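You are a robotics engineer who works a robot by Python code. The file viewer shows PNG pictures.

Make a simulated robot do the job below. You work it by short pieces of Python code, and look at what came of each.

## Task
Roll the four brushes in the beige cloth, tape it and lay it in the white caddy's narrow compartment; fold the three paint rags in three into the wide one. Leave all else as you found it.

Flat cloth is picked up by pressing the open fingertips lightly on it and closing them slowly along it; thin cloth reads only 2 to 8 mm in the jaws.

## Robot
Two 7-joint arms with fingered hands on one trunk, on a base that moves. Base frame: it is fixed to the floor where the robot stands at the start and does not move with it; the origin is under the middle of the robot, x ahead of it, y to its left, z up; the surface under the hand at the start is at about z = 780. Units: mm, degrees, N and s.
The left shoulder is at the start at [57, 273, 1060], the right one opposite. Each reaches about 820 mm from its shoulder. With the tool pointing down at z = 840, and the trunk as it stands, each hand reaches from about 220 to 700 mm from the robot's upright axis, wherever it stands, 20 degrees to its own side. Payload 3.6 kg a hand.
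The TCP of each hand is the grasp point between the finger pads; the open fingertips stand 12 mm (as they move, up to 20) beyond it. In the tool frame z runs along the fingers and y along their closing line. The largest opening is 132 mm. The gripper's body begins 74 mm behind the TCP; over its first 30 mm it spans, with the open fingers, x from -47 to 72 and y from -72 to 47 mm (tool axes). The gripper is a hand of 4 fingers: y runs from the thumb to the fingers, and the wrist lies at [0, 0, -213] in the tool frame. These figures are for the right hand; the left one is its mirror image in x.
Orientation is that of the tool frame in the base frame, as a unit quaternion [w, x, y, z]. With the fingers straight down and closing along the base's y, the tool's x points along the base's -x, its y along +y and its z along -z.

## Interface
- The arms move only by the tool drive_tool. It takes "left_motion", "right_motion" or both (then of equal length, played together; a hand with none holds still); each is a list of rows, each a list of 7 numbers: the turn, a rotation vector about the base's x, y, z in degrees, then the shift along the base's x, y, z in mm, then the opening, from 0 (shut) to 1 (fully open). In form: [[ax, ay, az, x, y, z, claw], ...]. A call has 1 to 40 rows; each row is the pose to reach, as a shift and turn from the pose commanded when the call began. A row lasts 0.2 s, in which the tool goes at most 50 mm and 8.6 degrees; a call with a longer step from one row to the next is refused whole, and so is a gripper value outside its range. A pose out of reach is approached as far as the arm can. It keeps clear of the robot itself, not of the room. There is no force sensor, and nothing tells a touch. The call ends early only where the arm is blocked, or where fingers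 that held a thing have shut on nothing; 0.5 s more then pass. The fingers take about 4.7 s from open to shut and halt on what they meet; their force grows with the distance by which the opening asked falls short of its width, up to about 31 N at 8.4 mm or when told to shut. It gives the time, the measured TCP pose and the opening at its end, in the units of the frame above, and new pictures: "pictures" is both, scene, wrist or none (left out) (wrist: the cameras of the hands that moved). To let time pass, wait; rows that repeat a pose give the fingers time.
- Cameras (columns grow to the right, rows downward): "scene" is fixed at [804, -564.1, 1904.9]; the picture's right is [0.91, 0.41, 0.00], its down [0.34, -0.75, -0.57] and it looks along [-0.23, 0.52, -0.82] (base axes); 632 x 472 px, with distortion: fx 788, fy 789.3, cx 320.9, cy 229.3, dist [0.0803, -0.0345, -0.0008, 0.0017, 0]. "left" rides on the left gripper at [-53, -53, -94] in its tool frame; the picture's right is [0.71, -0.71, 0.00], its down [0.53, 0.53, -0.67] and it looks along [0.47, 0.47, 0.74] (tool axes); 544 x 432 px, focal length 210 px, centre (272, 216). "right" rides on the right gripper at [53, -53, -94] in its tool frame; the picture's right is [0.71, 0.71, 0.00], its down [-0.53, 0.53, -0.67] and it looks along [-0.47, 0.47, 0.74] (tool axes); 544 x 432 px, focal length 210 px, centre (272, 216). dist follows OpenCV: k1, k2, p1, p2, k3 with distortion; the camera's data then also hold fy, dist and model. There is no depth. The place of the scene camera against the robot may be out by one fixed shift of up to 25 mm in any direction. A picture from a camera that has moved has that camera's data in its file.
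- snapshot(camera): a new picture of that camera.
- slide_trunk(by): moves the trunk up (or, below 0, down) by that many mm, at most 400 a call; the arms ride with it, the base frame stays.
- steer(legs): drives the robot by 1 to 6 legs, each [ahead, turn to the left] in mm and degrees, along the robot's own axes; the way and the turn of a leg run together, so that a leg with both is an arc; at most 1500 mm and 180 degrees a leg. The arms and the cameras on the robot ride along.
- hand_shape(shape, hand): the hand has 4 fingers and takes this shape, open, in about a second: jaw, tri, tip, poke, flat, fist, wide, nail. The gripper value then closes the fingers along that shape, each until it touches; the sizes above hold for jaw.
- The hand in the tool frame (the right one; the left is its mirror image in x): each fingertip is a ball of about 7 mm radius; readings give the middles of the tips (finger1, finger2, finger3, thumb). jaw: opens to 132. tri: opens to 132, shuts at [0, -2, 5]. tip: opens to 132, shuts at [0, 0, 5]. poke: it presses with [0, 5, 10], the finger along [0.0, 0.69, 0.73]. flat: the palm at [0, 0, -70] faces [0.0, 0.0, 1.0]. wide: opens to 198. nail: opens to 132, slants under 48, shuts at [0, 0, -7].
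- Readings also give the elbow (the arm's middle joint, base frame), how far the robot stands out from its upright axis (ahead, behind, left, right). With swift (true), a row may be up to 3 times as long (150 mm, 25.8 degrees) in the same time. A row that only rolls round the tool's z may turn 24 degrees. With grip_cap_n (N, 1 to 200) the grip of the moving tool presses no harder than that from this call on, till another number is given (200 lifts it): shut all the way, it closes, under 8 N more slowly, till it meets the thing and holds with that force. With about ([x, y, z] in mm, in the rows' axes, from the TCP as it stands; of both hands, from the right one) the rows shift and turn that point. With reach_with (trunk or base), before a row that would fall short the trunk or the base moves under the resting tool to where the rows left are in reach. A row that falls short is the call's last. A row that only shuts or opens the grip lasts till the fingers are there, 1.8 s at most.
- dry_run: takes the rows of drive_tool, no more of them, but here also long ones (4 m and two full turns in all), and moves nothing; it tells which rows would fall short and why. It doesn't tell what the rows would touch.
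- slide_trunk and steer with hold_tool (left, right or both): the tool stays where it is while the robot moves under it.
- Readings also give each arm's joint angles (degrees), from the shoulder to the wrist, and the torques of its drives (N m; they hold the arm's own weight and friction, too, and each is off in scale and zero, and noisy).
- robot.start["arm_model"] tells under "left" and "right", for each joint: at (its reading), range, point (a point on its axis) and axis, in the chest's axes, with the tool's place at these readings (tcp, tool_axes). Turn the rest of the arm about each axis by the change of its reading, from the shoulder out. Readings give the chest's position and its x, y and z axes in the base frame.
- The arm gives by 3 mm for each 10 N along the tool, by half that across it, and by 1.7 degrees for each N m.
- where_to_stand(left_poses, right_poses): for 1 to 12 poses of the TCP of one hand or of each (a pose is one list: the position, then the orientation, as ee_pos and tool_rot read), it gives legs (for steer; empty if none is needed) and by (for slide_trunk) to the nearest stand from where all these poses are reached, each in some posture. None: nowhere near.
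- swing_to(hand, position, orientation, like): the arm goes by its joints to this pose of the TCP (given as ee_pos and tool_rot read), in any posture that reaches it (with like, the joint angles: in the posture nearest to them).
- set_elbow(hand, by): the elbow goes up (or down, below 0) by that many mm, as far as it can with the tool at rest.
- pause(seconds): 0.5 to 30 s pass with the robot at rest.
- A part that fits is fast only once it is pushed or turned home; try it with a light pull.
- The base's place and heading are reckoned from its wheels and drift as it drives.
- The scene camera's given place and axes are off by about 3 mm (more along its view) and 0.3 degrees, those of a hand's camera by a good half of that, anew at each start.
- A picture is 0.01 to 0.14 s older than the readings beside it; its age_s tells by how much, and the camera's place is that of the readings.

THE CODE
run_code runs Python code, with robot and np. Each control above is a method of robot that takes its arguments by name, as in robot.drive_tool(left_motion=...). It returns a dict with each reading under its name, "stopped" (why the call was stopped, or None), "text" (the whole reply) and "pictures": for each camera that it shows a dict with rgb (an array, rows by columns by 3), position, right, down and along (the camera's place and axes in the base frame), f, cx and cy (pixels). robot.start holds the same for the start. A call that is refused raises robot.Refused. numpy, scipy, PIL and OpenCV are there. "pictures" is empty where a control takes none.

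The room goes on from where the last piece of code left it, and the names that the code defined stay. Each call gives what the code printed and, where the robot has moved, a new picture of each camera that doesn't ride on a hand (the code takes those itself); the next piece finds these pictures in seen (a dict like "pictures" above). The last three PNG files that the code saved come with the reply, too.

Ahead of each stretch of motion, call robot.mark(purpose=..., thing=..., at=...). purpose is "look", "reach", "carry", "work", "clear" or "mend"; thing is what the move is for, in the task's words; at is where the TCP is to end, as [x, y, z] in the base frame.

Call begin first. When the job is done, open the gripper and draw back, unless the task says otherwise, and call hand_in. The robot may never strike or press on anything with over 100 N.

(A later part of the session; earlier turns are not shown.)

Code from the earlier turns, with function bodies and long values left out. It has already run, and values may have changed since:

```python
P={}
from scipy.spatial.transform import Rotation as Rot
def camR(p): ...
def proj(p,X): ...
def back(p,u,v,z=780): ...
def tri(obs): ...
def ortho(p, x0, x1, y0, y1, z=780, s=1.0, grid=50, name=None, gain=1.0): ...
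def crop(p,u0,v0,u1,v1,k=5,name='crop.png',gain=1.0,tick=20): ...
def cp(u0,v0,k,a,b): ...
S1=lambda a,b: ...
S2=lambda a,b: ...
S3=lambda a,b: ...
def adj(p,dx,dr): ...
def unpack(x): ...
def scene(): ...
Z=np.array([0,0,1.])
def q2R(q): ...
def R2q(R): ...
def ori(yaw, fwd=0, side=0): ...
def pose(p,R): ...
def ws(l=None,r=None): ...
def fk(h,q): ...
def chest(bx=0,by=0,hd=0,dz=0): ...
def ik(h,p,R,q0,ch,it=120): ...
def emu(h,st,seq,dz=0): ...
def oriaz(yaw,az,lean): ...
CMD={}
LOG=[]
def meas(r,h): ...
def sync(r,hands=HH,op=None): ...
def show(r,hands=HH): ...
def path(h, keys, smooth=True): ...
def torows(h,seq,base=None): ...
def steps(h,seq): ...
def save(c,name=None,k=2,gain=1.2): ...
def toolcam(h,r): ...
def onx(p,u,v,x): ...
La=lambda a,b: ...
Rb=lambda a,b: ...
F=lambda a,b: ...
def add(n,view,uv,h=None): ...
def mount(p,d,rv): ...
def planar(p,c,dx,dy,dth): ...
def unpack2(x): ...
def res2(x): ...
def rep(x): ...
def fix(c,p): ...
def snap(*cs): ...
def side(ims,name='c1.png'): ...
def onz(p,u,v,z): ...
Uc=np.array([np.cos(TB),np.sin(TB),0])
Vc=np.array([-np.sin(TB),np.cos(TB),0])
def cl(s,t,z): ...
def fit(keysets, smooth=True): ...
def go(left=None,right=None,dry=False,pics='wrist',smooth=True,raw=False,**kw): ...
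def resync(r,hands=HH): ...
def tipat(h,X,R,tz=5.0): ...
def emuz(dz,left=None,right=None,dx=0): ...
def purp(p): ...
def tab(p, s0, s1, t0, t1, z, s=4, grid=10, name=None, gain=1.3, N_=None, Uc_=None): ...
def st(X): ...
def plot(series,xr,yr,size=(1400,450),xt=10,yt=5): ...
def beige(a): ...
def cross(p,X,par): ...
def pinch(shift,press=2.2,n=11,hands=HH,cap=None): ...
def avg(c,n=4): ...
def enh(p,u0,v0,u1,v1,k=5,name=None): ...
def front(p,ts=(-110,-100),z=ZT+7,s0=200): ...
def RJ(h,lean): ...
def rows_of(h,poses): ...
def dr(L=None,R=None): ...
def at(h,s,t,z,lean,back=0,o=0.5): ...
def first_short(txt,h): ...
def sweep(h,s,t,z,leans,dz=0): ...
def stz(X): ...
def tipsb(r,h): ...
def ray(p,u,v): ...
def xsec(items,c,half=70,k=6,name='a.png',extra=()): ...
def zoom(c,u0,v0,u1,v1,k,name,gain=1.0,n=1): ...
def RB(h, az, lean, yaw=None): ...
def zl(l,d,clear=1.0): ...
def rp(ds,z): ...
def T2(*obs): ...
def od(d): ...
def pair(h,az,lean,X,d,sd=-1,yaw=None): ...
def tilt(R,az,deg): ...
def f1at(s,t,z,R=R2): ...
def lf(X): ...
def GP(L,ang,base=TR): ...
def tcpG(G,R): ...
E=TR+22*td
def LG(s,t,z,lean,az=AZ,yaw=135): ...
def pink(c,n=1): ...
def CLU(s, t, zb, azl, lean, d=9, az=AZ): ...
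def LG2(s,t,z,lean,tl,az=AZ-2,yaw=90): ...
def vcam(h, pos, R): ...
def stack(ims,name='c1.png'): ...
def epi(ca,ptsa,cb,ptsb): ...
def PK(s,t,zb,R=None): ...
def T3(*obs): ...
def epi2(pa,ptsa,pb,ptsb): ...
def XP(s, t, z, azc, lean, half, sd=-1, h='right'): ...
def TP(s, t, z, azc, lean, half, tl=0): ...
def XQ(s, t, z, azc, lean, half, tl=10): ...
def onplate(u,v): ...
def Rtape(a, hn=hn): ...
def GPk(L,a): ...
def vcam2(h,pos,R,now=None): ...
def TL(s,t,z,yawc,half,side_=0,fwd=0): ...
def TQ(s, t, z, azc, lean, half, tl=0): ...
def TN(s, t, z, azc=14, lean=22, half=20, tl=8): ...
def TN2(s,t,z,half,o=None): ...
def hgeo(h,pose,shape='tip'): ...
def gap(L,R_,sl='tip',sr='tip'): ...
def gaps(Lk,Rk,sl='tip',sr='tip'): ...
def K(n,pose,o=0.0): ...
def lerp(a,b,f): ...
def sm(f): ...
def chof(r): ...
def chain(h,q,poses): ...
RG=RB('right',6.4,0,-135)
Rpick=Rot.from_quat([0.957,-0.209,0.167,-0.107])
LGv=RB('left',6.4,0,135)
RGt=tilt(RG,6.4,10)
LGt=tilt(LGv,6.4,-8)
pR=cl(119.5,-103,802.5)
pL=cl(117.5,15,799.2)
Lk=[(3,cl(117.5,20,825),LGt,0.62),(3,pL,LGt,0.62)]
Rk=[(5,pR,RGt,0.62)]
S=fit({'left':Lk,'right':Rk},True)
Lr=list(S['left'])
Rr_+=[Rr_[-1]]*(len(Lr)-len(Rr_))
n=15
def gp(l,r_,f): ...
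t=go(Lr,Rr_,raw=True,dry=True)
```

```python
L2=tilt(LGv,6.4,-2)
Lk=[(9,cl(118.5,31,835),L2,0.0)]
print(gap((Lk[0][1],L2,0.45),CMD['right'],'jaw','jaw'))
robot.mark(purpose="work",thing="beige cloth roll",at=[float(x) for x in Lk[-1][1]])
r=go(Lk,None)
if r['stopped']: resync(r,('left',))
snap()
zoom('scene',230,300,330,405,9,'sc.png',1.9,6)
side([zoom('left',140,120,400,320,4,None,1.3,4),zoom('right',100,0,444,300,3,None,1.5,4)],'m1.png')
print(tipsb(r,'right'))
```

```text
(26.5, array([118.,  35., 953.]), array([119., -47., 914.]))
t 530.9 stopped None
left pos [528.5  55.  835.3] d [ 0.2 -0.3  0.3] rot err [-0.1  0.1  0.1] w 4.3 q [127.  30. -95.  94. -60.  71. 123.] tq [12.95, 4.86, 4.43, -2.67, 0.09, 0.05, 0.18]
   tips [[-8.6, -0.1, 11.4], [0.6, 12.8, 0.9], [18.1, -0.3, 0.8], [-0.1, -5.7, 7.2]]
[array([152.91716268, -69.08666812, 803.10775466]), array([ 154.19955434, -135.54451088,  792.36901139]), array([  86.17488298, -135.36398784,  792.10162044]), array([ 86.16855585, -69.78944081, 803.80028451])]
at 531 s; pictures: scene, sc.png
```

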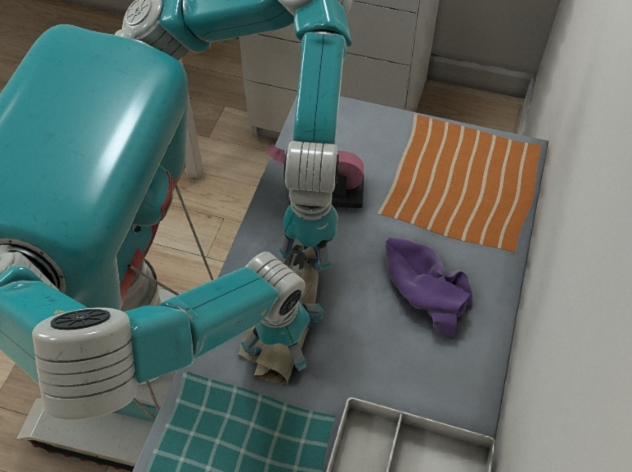

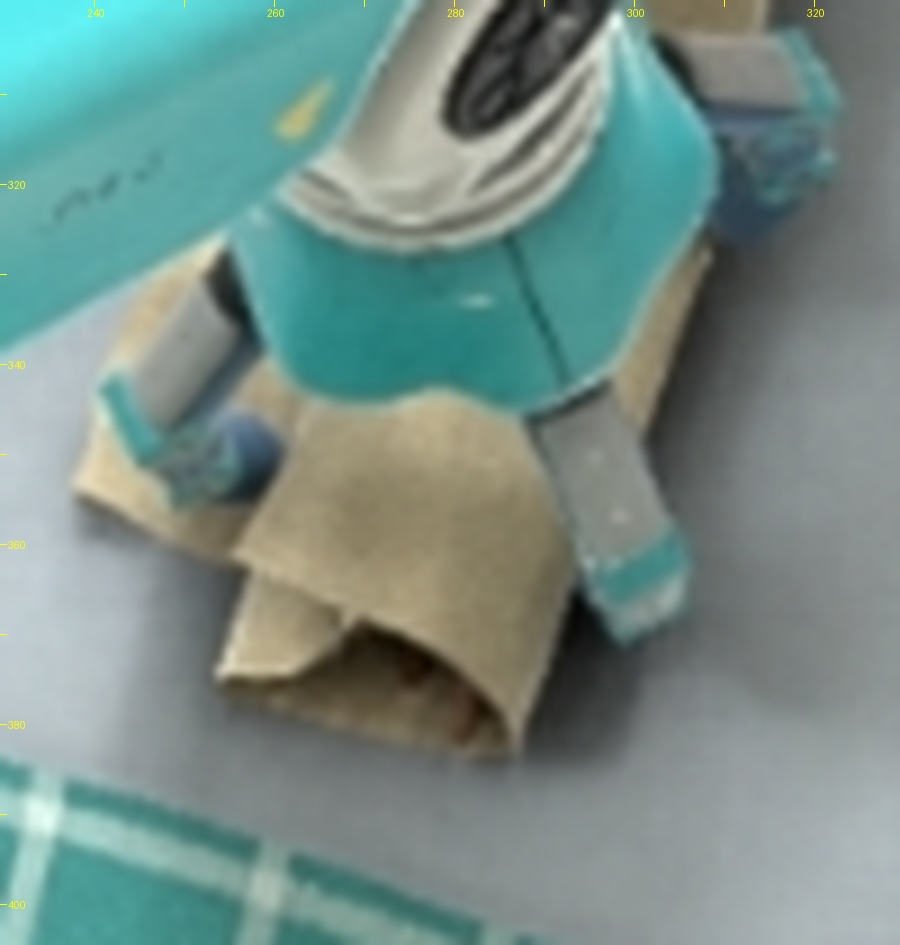

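View /workdir/runs/start0/m1.png

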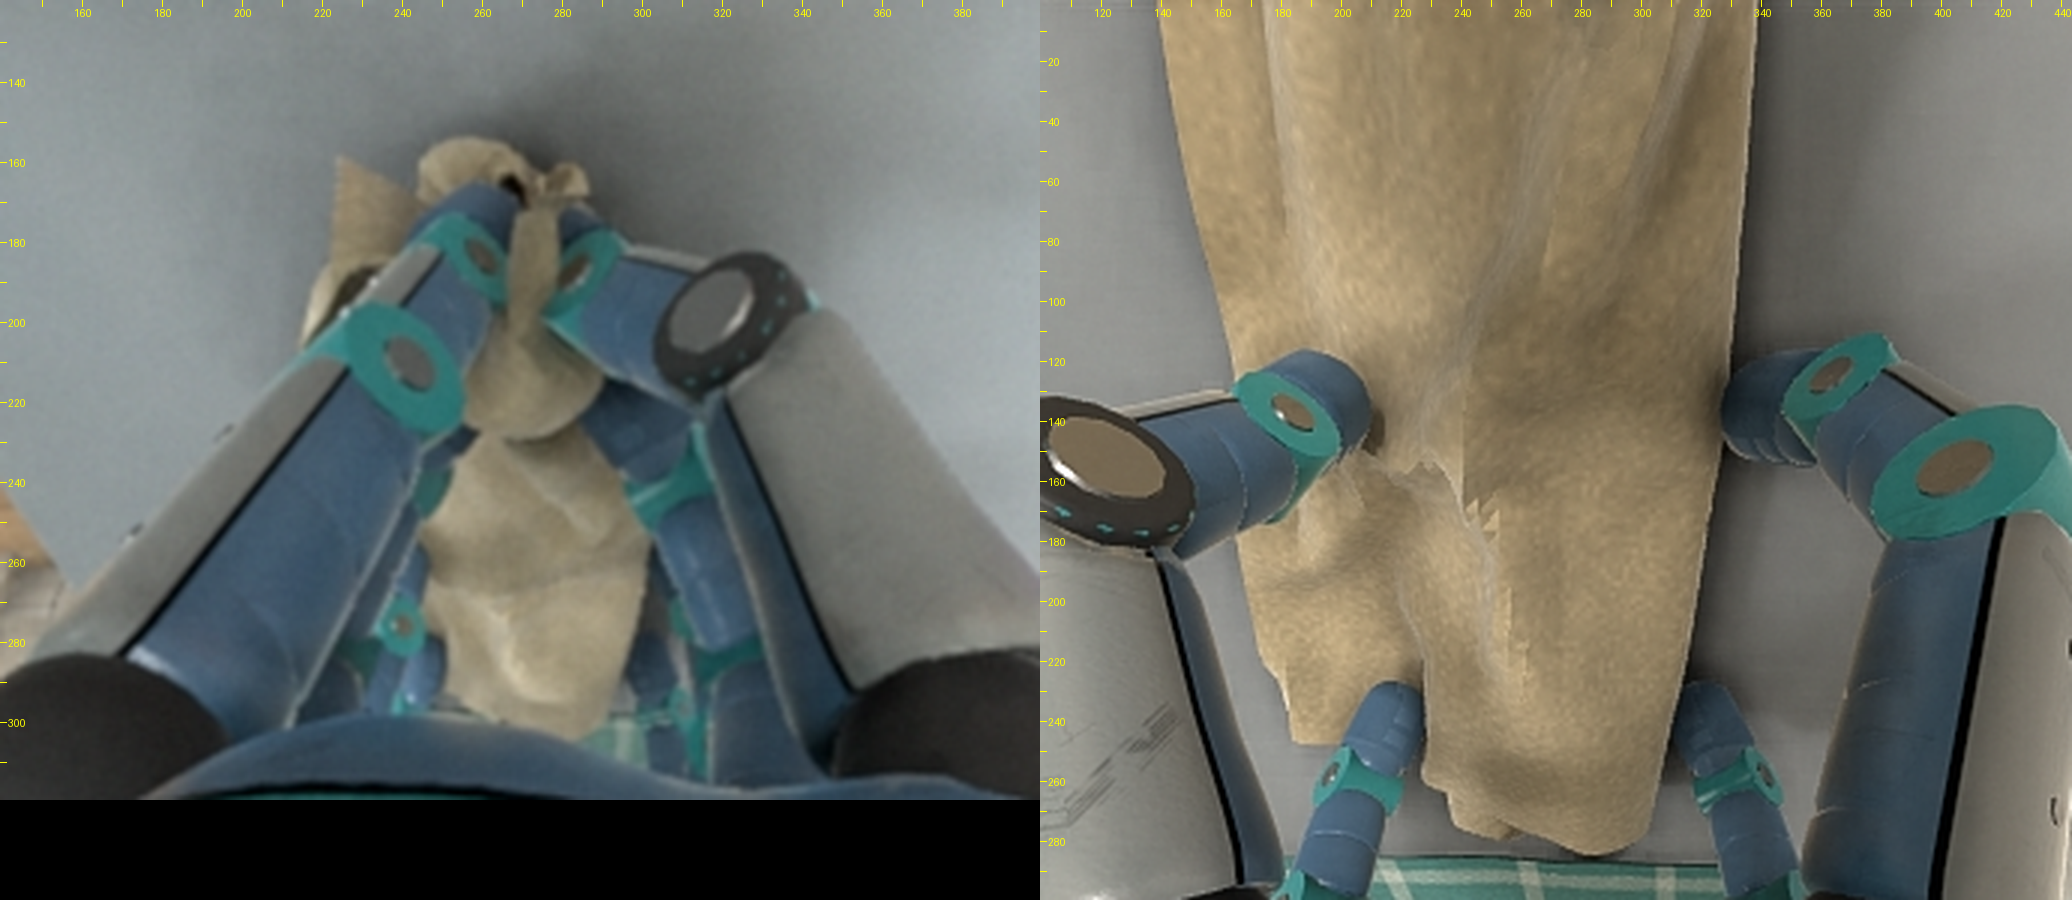

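```python
RG2=tilt(RG,6.4,12)
Lk=[(4,cl(118.5,29,845),L2,0.0)]
Rk=[(4,cl(119.5,-91,804),RG2,0.62),(12,cl(119.5,-91,803.5),RG2,0.167)]
print(gap((Lk[0][1],L2,0.1),(Rk[0][1],RG2,0.62),'jaw','jaw'))
robot.mark(purpose="reach",thing="beige cloth roll",at=[float(x) for x in Rk[-1][1]])
r=go(Lk,Rk,grip_cap_n=12)
if r['stopped']: resync(r)
snap()
side([zoom('scene',230,300,330,405,7,None,1.9,6),zoom('right',100,0,444,300,3,None,1.5,4)],'m3.png')
print(np.round(tipsb(r,'right')))
```

```text
(19.2, array([149.,   1., 912.]), array([120., -38., 917.]))
t 536.2 stopped None
left pos [528.   53.6 845. ] d [-0.5  0.3  0. ] rot err [-0.1  0.1  0.1] w 0.4 q [128.  30. -95.  93. -59.  72. 123.] tq [13.44, 4.58, 4.46, -2.84, 0.07, 0.05, 0.08]
   tips [[-9.0, 0.0, 10.9], [0.1, 13.1, 2.2], [17.1, 0.1, 2.2], [-0.4, -6.1, 8.6]]
right pos [543.2 -65.7 807.4] d [0.3 0.1 3.9] rot err [ 0.2 -0.2  0.1] w 23.0 q [ 137.   59. -123.  120.  124.  -45.  111.] tq [10.88, 0.58, 1.57, -1.1, 0.04, -0.02, -0.01]
   tips [[6.7, 0.8, 0.1], [0.6, 14.5, 3.3], [-12.5, 0.0, 3.3], [0.8, -11.9, 1.6]]
[[ 125.  -87.  808.]
 [ 131. -100.  802.]
 [ 111.  -99.  802.]
 [ 112.  -82.  808.]]
at 538 s; pictures: scene, m3.png
```

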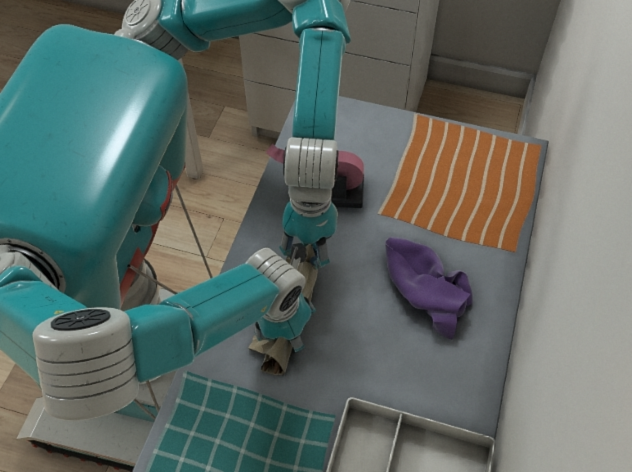

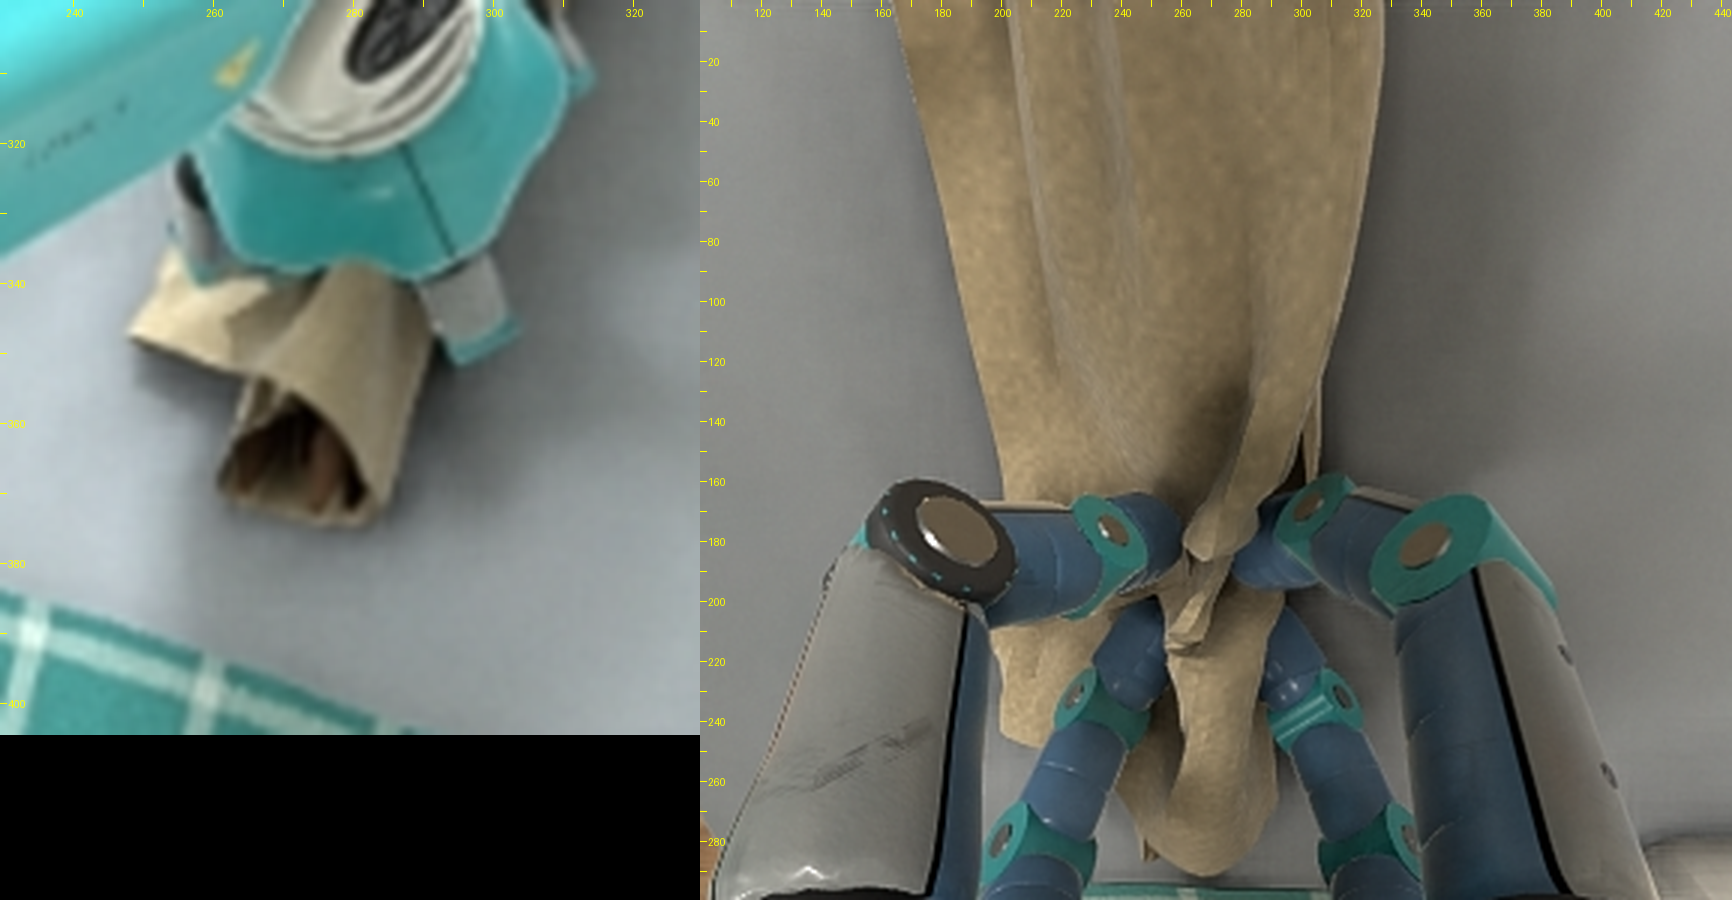

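```python
RG3=tilt(RG,6.4,6)
Rk=[(2,cl(119.5,-91,806),RG2,0.0),(8,cl(119.5,-91,842),RG3,0.0)]
Lk=[(2,cl(118.5,29,845),L2,0.0),(8,cl(118.5,33,850),tilt(LGv,6.4,-8),0.0)]
gaps([(k[0],k[1],k[2],0.08) for k in Lk],[(k[0],k[1],k[2],0.08) for k in Rk],'jaw','jaw')
robot.mark(purpose="carry",thing="beige cloth roll",at=[float(x) for x in Rk[-1][1]])
r=go(Lk,Rk,grip_cap_n=15)
if r['stopped']: resync(r)
snap()
side([zoom('scene',230,290,330,395,7,None,1.9,6),zoom('right',100,0,444,300,3,None,1.5,4)],'m3.png')
zoom('left',140,120,400,320,4,'m1.png',1.3,4)
```

```text
[19.4, 19.4, 19.1, 18.5, 17.7, 16.9, 16.0, 15.3, 14.7, 14.3]
t 540.5 stopped None
left pos [528.2  57.3 850.1] d [ 0.1 -0.   0.1] rot err [ 0.2 -0.1  0.1] w 0.0 q [126.  35. -93.  97. -60.  68. 122.] tq [13.2, 4.72, 4.84, -2.23, 0.17, -0.03, 0.19]
   tips [[-9.0, 0.0, 10.9], [-0.1, 11.5, 1.6], [15.0, -0.3, 1.1], [-0.4, -6.1, 8.6]]
right pos [543.3 -65.2 842.6] d [0.4 0.6 0.6] rot err [-0.1  0.3  0.1] w 13.3 q [ 142.   57. -121.  117.  129.  -55.  111.] tq [12.59, 2.0, 2.6, -2.13, 0.0, 0.13, 0.11]
   tips [[7.9, 0.0, 3.1], [-0.7, 13.9, 6.3], [-9.6, 0.9, 3.7], [-0.1, -9.3, 2.9]]
at 541 s; pictures: scene, m3.png, m1.png
```

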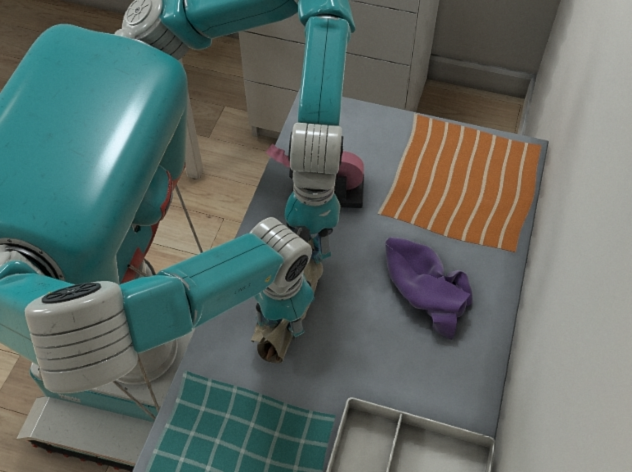

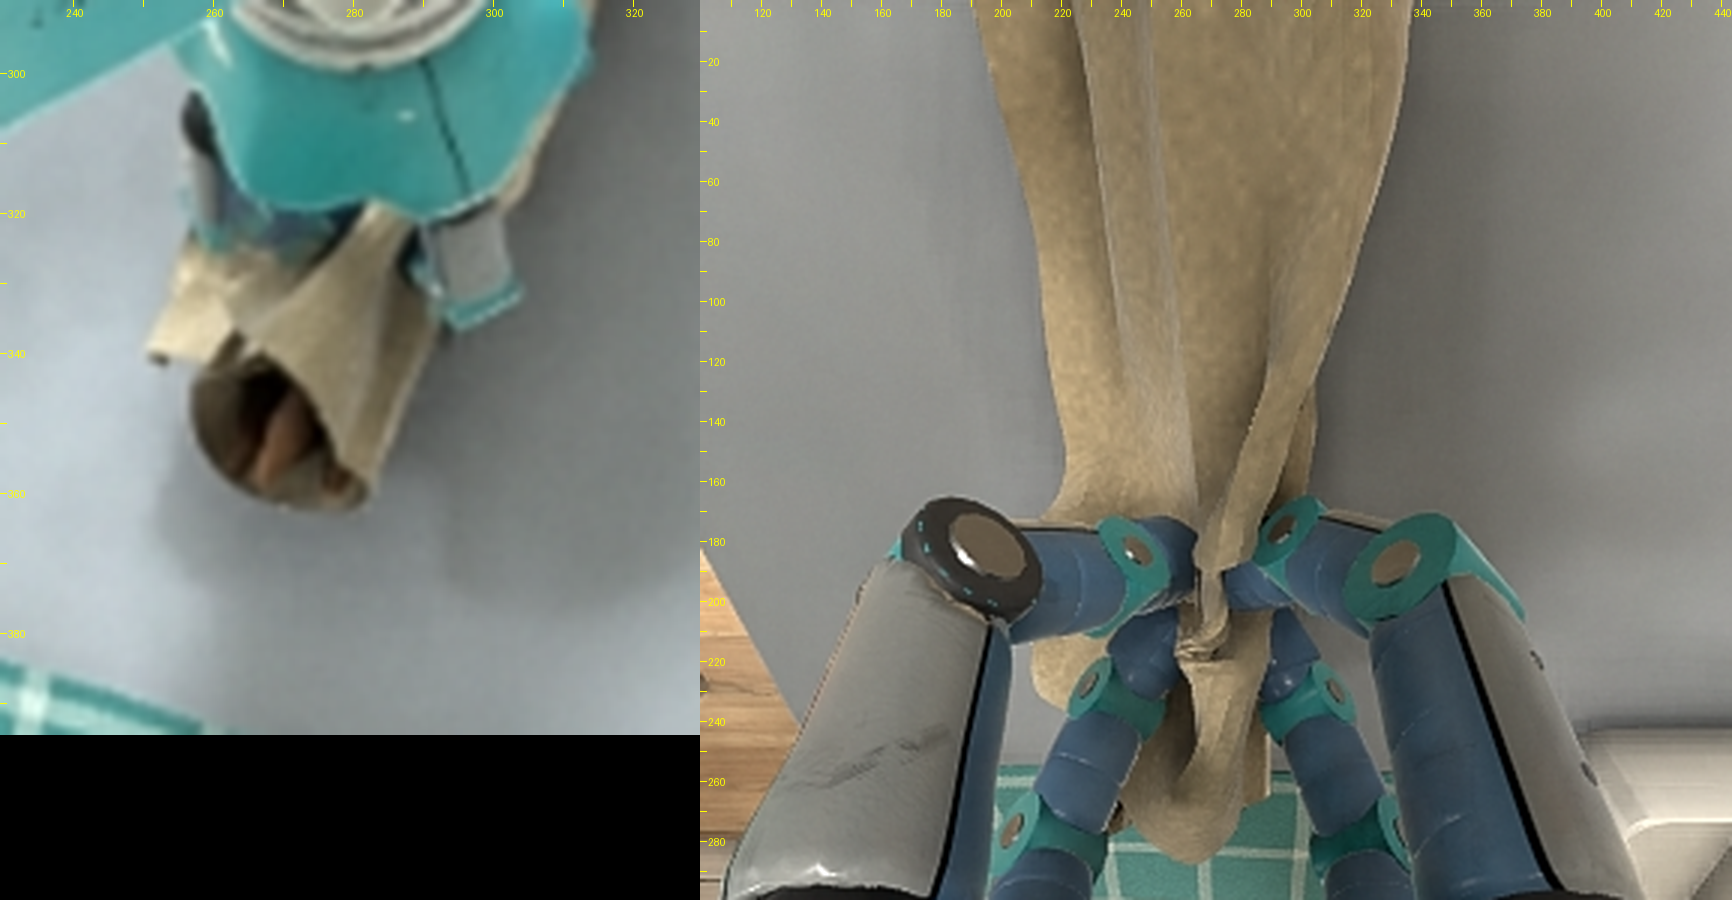

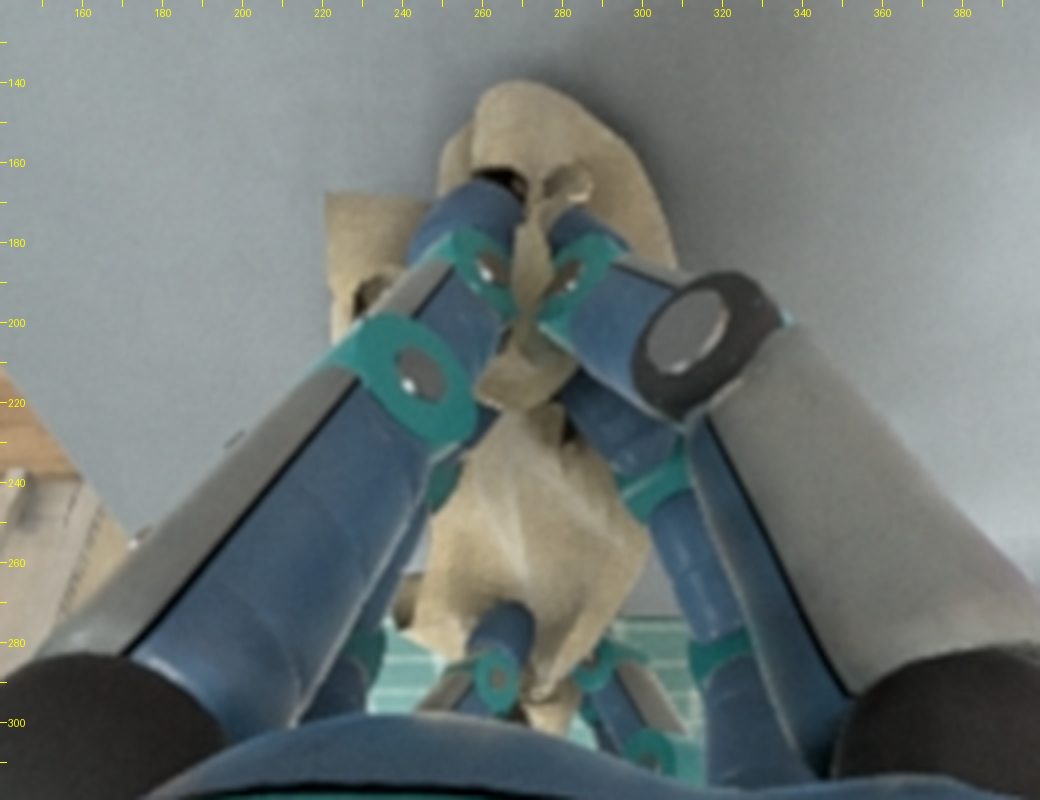

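```python
L3=CMD['left'][1]; p0=CMD['left'][0]
Lk=[(2,p0-Z*8,L3,0.08),(3,p0-Z*10,L3,0.2),(4,cl(112,50,895),L3,0.25),(6,np.array([455.,130,950]),Rot.from_rotvec((Rpick*L3.inv()).as_rotvec()*0.5)*L3,0.25),(6,np.array([388.,181,950]),Rpick,0.25)]
Rk=[(5,cl(119.5,-91,842),tilt(RG,6.4,12),0.0)]
gaps(Lk,[(5,Rk[0][1],Rk[0][2],0.08)],'jaw','jaw'); t=go(Lk,Rk,dry=True)
if t.startswith('every'):
    robot.mark(purpose="reach",thing="tape",at=[388.,181,950])
    r=go(Lk,Rk)
    if r['stopped']: resync(r)
    snap()
    side([zoom('scene',235,230,355,390,6,None,1.7,6),zoom('right',100,0,444,300,3,None,1.5,4)],'m3.png')
    zoom('left',210,100,350,310,6,'m1.png',1.0,4)
```

```text
[15.4, 17.2, 19.3, 21.6, 23.9, 25.8, 32.4, 35.4, 36.6, 41.1, 50.2, 63.1, 78.2, 93.6, 107.4, 119.8, 132.3, 145.0, 157.8, 170.8, 183.8]
21 rows {'left': (np.float64(19.5), np.float64(2.4)), 'right': (np.float64(0.0), np.float64(1.2))}
every row is in reach
left fingertips at the last pose, as now bent (base frame): [[384.0, 187.0, 937.0], [384.0, 171.0, 946.0], [401.0, 175.0, 953.0], [394.0, 188.0, 943.0]]
right fingertips at the last pose, as now bent (base frame): [[548.0, -59.0, 841.0], [554.0, -73.0, 834.0], [537.0, -73.0, 837.0], [535.0, -59.0, 841.0]]
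t 545.3 stopped None
left pos [388.3 181.2 950.3] d [0.3 0.2 0.3] rot err [-0.2 -0.2  0.2] w 33.1 q [153.  61. -91. 137. -61.  77. 157.] tq [6.27, 0.48, 2.36, -3.38, -0.22, 0.06, 0.08]
   tips [[-22.9, -0.1, 5.0], [-0.8, 23.3, 5.6], [23.3, -0.5, 4.7], [-0.5, -22.5, 4.9]]
right pos [543.2 -65.7 842.3] d [0.3 0.1 0.3] rot err [-0.   0.2  0.1] w 11.7 q [ 140.   61. -120.  119.  129.  -51.  109.] tq [13.37, 0.98, 2.95, -2.54, 0.03, 0.18, 0.0]
   tips [[7.9, 0.0, 3.1], [-0.7, 13.9, 6.3], [-9.3, -0.4, 4.2], [-0.4, -10.3, 4.2]]
at 545 s; pictures: scene, m3.png, m1.png
```

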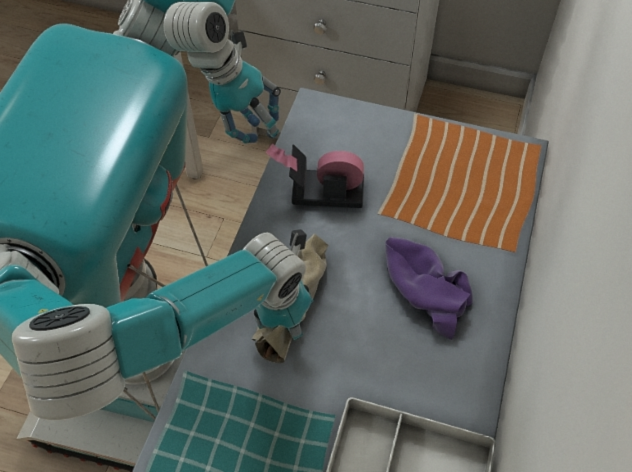

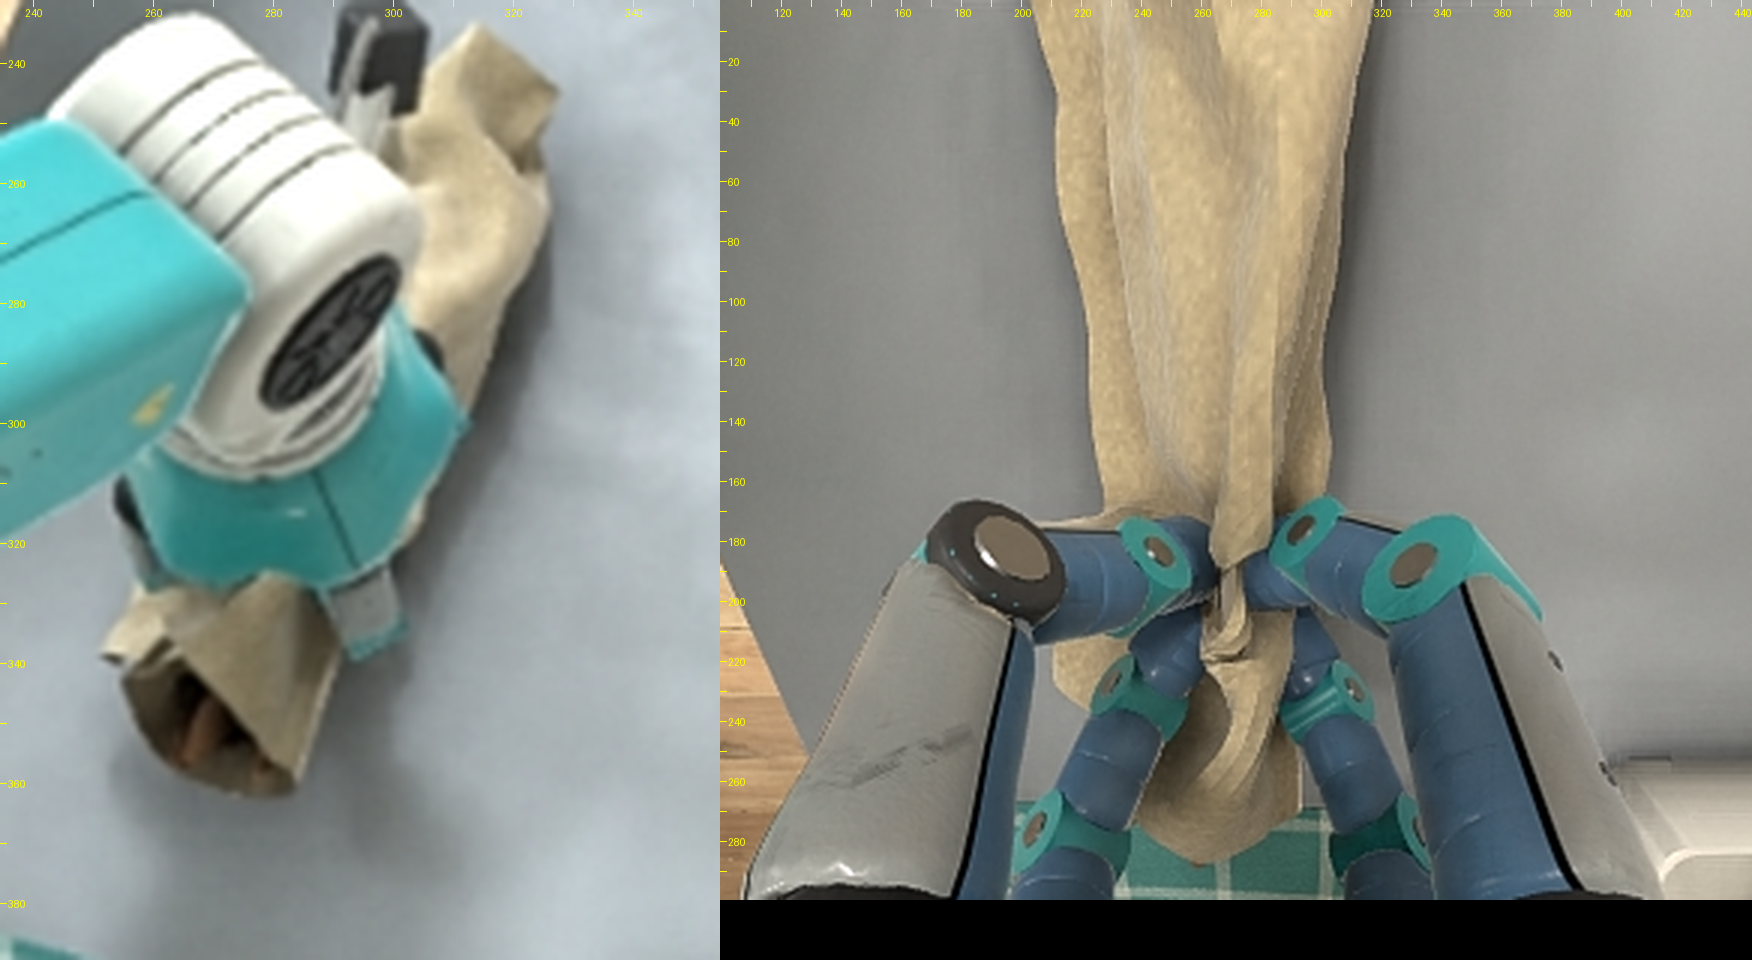

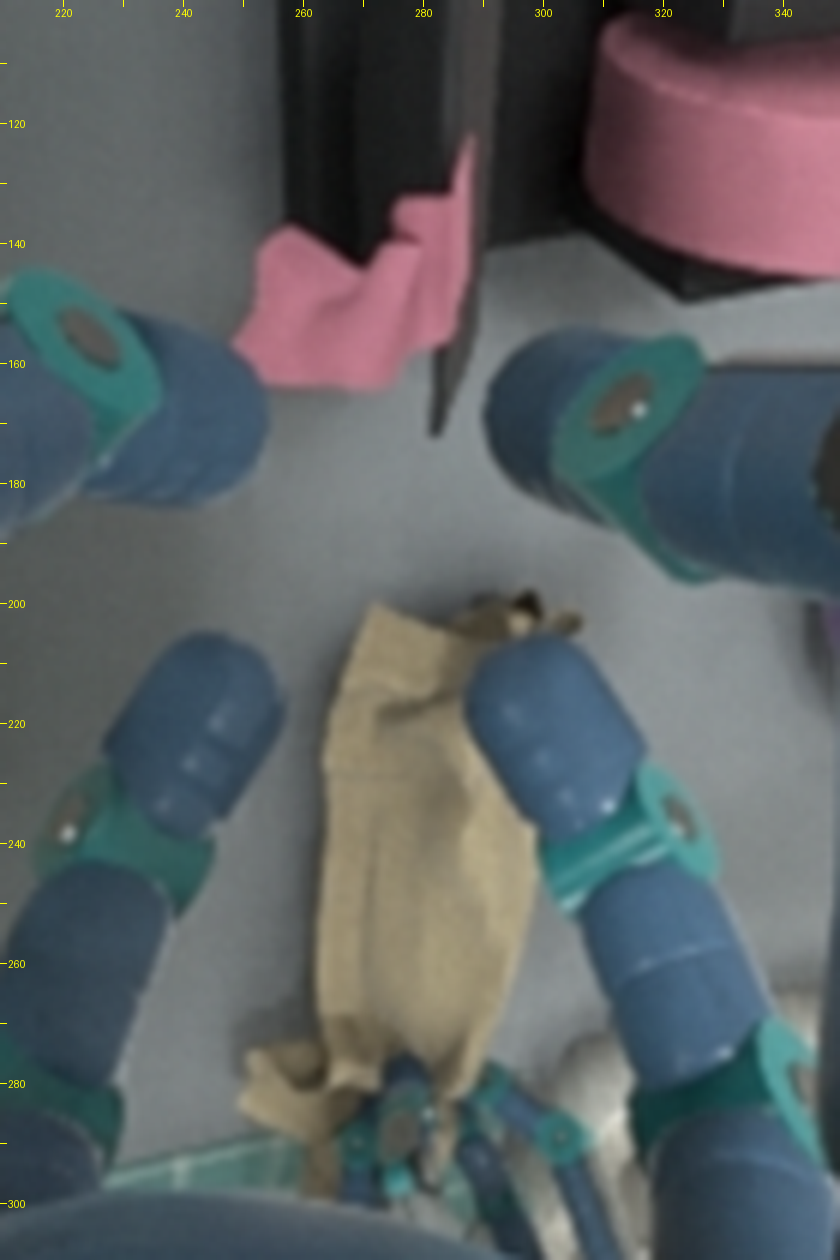

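```python
a=zoom('scene',260,135,320,185,16,None,1.4,10); b=zoom('left',235,110,305,180,12,None,1.3,8)
side([a,b],'m3.png')
print(P['left']['position'])
for nm,X in dict(E=E,tip=np.array([400,190,900.])).items(): print(nm,proj(P['left'],X).round(1),proj(P['scene'],X).round(1))
```

```text
[ 327.64456211  239.13646439 1036.64388429]
E [283.5 140.1] [290.2 159.4]
tip [262.6 155.5] [271.4 145.3]
at 545 s; pictures: m3.png
```

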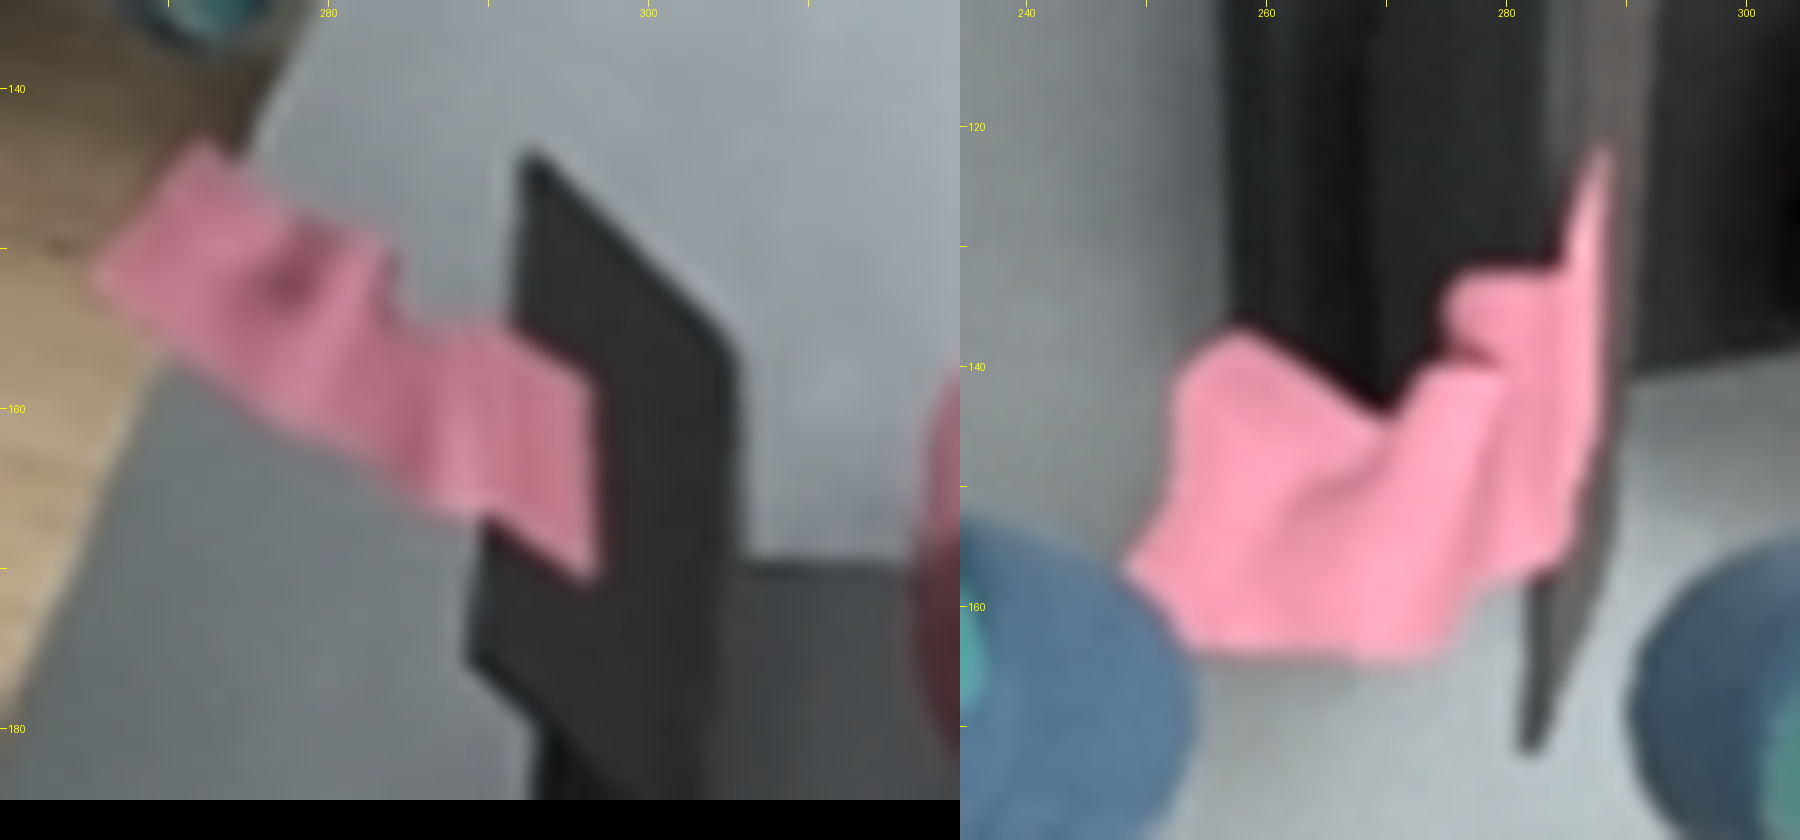

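```python
def TB(a,b):
    X,e=tri([(P['scene'],*a),(P['left'],*b)]); print(a,b,X.round(1),e); return X
for a,b in [((272.5,143.3),(257,137)),((272.5,143.3),(253,141)),((265,151.5),(248,157)),((265,151.5),(253,163)),((278,148),(270,144)),((283.5,149),(279,140)),((285,155),(275,134)),((291,154.5),(285,132)),((296,158),(288,122)),((276,160),(270,164)),((287,166),(278,158)),((290,167),(285,156)),((296.5,170.5),(288,145))]: TB(a,b)
def epiS(pts,poly):
    poly=np.array(poly,float); ee=np.concatenate([np.linspace(poly[i],poly[i+1],20) for i in range(len(poly)-1)])
    out=[]
    for a in pts:
        res=[tri([(P['scene'],*a),(P['left'],u,v)]) for u,v in ee]; j=int(np.argmin([np.sum(e) for X,e in res])); print(a,ee[j].round(),res[j][0].round(1),res[j][1]); out.append(res[j][0])
    return np.array(out)
print('right edge'); RE=epiS([(265,151.5),(270,156),(276,160.5),(281,163),(287,166.5),(290,166.5),(296.5,170.5)],[(248,157),(253,163),(265,164),(274,164),(278,159),(285,156),(288,146)])
```

```text
(272.5, 143.3) (257, 137) [395.9 200.4 891.9] [0.8 0.8]
(272.5, 143.3) (253, 141) [394.9 198.3 892.8] [2.7 2.7]
(265, 151.5) (248, 157) [392.7 182.3 889.6] [1.3 1.3]
(265, 151.5) (253, 163) [395.2 179.5 894.2] [2.2 2.2]
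(278, 148) (270, 144) [408.5 196.6 890. ] [0.2 0.2]
(283.5, 149) (279, 140) [416.7 200.4 887.2] [0.3 0.3]
(285, 155) (275, 134) [419.3 200.6 872.8] [0.1 0.1]
(291, 154.5) (285, 132) [428.1 204.7 873.5] [0.5 0.5]
(296, 158) (288, 122) [434.7 210.7 861.1] [0.1 0.1]
(276, 160) (270, 164) [415.9 177.2 884.6] [1.9 1.9]
(287, 166) (278, 158) [431.7 180.5 871.6] [0.6 0.6]
(290, 167) (285, 156) [437.7 182.4 870.5] [0.8 0.8]
(296.5, 170.5) (288, 145) [445.8 189.5 856.9] [0.4 0.4]
right edge
(265, 151.5) [248. 157.] [392.7 182.3 889.6] [1.3 1.3]
(270, 156) [255. 163.] [402.4 177.9 886.8] [0.1 0.1]
(276, 160.5) [265. 164.] [414.1 176.6 882.2] [0. 0.]
(281, 163) [273. 164.] [423.2 176.8 879.8] [0. 0.]
(287, 166.5) [279. 159.] [432.5 179.9 871.6] [0.1 0.1]
(290, 166.5) [284. 156.] [437.  182.4 871.1] [0. 0.]
(296.5, 170.5) [288. 147.] [445.9 188.5 857.9] [0. 0.]
at 545 s; pictures: none, as the robot has not moved
```

```python
def TNb(X,az,lean,half,tl=0):
    R=tilt(oriaz(az+90,az,lean),az,-tl); return (np.array(X,float)-R.apply([0,half,5]),R,max((2*half-14)/132,0.0))
ch=chof(LOG[-1]); qL=LOG[-1]['left_joint angles']
for ln in (18,22,26,30):
    print(ln,chain('left',qL,[TNb(x,8,ln,26)[:2] for x in [(376,186,900),(380,186,878),(403,188,878)]]+[TNb((404,188.5,890),8,ln,7)[:2]]))
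```

```text
18 [([139, 64, -87, 140, -68, 75, 101], 0.2, [299.0, 459.0, 1183.0]), ([137, 62, -89, 142, -73, 73, 103], 0.0, [310.0, 456.0, 1176.0]), ([135, 62, -90, 138, -74, 73, 99], 0.0, [316.0, 458.0, 1170.0]), ([137, 63, -89, 140, -72, 74, 101], 0.0, [309.0, 457.0, 1176.0])]
22 [([118, 58, -61, 142, -75, 93, 110], 0.3, [355.0, 465.0, 1115.0]), ([98, 45, -44, 142, -82, 113, 114], 4.0, [410.0, 442.0, 1015.0]), ([96, 46, -44, 139, -86, 113, 109], 0.0, [407.0, 450.0, 1006.0]), ([98, 46, -44, 142, -82, 113, 113], 0.0, [408.0, 445.0, 1016.0])]
26 [([103, 46, -44, 142, -79, 113, 116], 7.1, [406.0, 437.0, 1045.0]), ([101, 45, -46, 142, -83, 113, 115], 13.6, [412.0, 436.0, 1027.0]), ([97, 46, -46, 142, -88, 113, 111], 0.7, [407.0, 448.0, 1014.0]), ([100, 46, -46, 142, -84, 113, 114], 8.2, [410.0, 440.0, 1026.0])]
30 [([106, 46, -46, 142, -80, 113, 117], 16.5, [406.0, 430.0, 1058.0]), ([103, 44, -49, 142, -85, 113, 117], 23.0, [413.0, 428.0, 1040.0]), ([100, 46, -48, 142, -90, 113, 112], 10.5, [409.0, 441.0, 1025.0]), ([103, 45, -48, 142, -86, 113, 115], 17.9, [411.0, 433.0, 1037.0])]
at 545 s; pictures: none, as the robot has not moved
```

```python
robot.mark(purpose="reach",thing="tape",at=[408.,189,897])
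r=robot.hand_shape(shape='tip',hand='left'); CMD['left'][2]=1.0
A=TNb((374,185,925),8,17,29)
Lk=[(10,cl(0,0,0)*0+A[0]+Z*8,A[1],0.58),(6,*TNb((378,185.5,890),8,18,29)),(2,*TNb((381,186,878),8,18,29)),(3,*TNb((402,188,878),8,18,29))]
t=go(Lk,None,dry=True)
if t.startswith('every'):
    r=go(Lk,None); snap()
    side([zoom('scene',250,115,330,195,10,None,1.4,6),zoom('left',170,120,350,300,5,None,1.2,4)],'m3.png')
```

```text
21 rows {'left': (np.float64(9.5), np.float64(5.7))}
every row is in reach
left fingertips at the last pose, as now bent (base frame): [[413.0, 283.0, 898.0], [363.0, 182.0, 864.0], [439.0, 99.0, 897.0], [498.0, 201.0, 908.0]]
t 551.0 stopped None
left pos [428.3 192.2 891.6] d [ 0.5  0.6 -0.1] rot err [-0.1  0.2  0. ] w 43.7 q [134.  62. -89. 137. -74.  74.  99.] tq [8.65, 0.34, 3.14, -2.71, -0.18, 0.0, 0.16]
   tips [[-95.3, -0.5, -7.4], [-0.1, 29.4, 5.6], [90.0, -0.4, -4.0], [0.4, -27.7, 4.7]]
at 551 s; pictures: scene, m3.png
```

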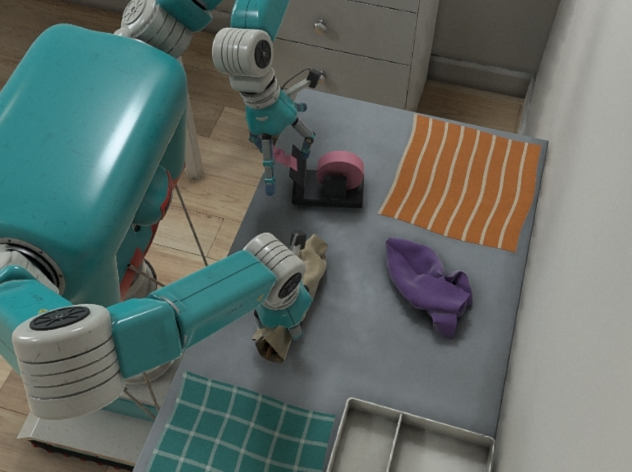

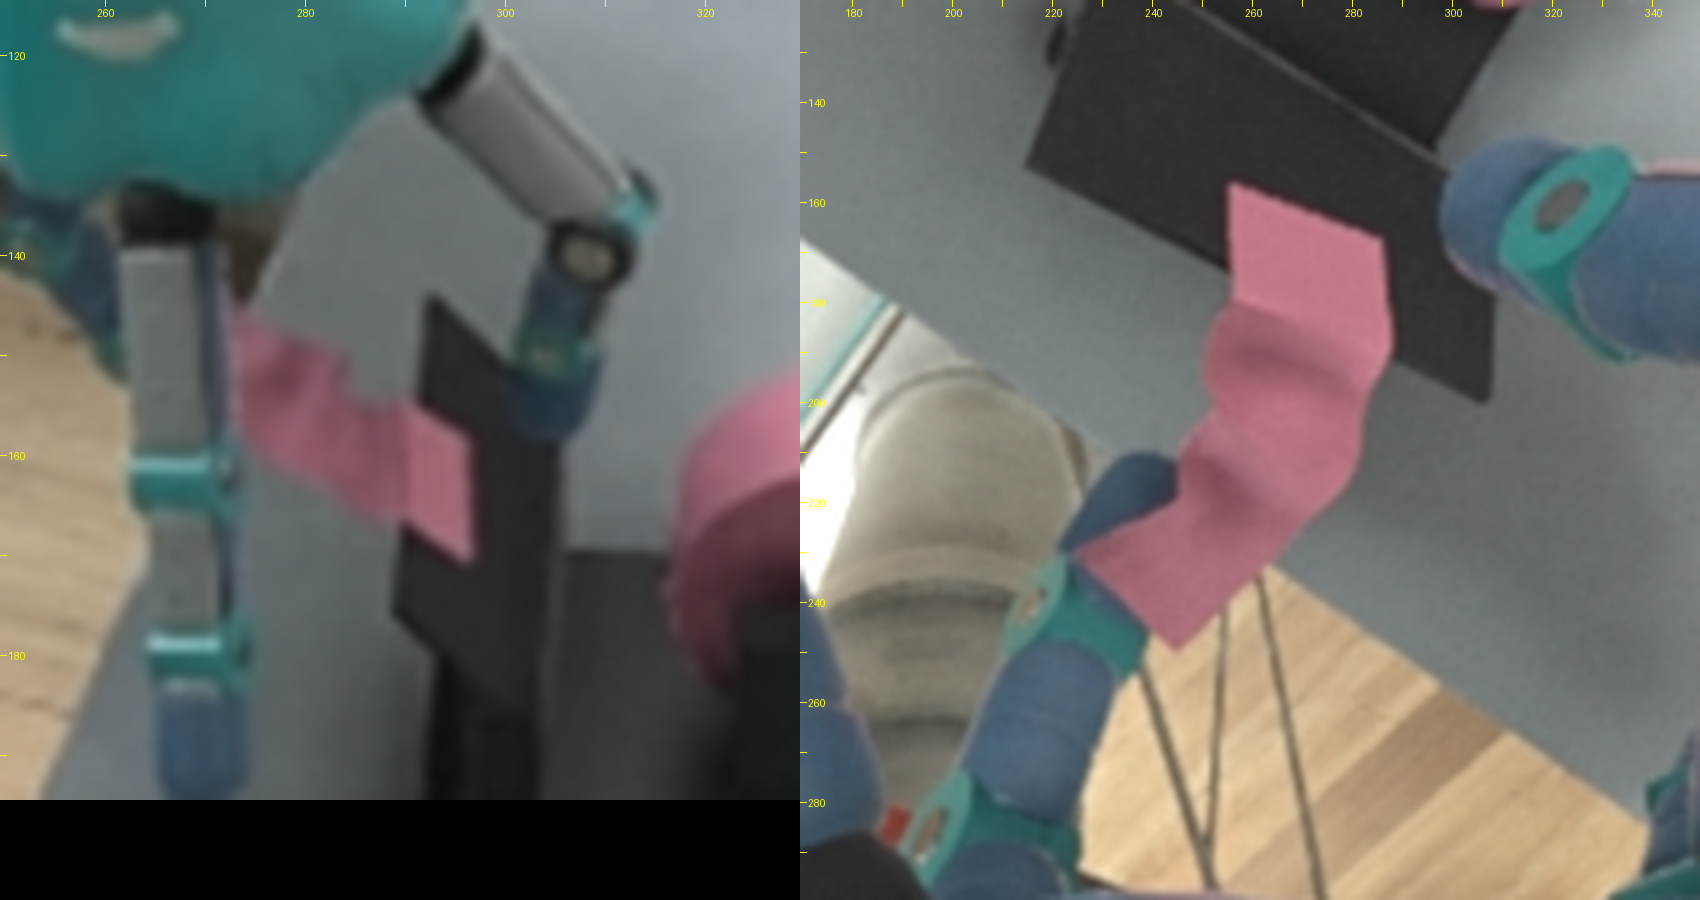

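```python
for X in [(396,200.4,892),(393.5,181,890),(408.5,196.6,890),(414,176.6,882),(434.7,210.7,861),(445.9,188.5,858),(402,188,878)]: print(X,proj(P['left'],np.array(X,float)).round(1))
TB((272.5,143.3),(224,230)); TB((296,158),(256,156)); TB((296.5,170.5),(286,167)); TB((276,160.5),(270,226)); TB((281,163),(281,212)); TB((278,148),(246,219))
print(back(P['left'],245,250,891).round(1),back(P['left'],224,230,893).round(1))
```

```text
(396, 200.4, 892) [221.3 230.5]
(393.5, 181, 890) [240.7 249.2]
(408.5, 196.6, 890) [241.7 219.3]
(414, 176.6, 882) [267.3 226.7]
(434.7, 210.7, 861) [252.8 158.8]
(445.9, 188.5, 858) [284.7 170.9]
(402, 188, 878) [241.5 224.5]
(272.5, 143.3) (224, 230) [397.3 200.  893.1] [0.4 0.4]
(296, 158) (256, 156) [436.3 210.5 861.9] [1.2 1.2]
(296.5, 170.5) (286, 167) [447.  189.3 857.2] [1.4 1.4]
(276, 160.5) (270, 226) [415.1 176.  882.8] [0.7 0.7]
(281, 163) (281, 212) [425.2 176.8 879.8] [1.9 1.9]
(278, 148) (246, 219) [410.1 195.5 891.5] [0.8 0.8]
[395.3 179.2 891. ] [397.7 200.  893. ]
at 551 s; pictures: none, as the robot has not moved
```

```python
rows=[]
for i in range(1,9):
    f=i/8; X=lerp(np.array([402,188,878.]),np.array([405.5,187.5,890.5]),sm(i/5))
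    p,R_,o=TNb(X,8,18,lerp(29,6,f)); rows.append((p,R_,0.0))
rows+=[rows[-1]]
r=go(rows,None,raw=True,grip_cap_n=15)
if r['stopped']: resync(r,('left',))
snap()
side([zoom('scene',250,115,330,195,10,None,1.4,6),zoom('left',170,90,350,270,5,None,1.2,4)],'m3.png')
```

```text
t 553.4 stopped None
left pos [409.8 188.1 896.8] d [ 0.2  0.  -0.3] rot err [-0.1  0.2  0. ] w 0.0 q [136.  62. -87. 140. -72.  75. 102.] tq [8.66, 0.29, 3.34, -3.62, -0.06, 0.04, 0.08]
   tips [[-89.1, 0.1, -3.4], [0.6, 3.6, 9.5], [92.1, -0.2, -4.9], [0.2, -6.3, 7.5]]
at 553 s; pictures: scene, m3.png
```

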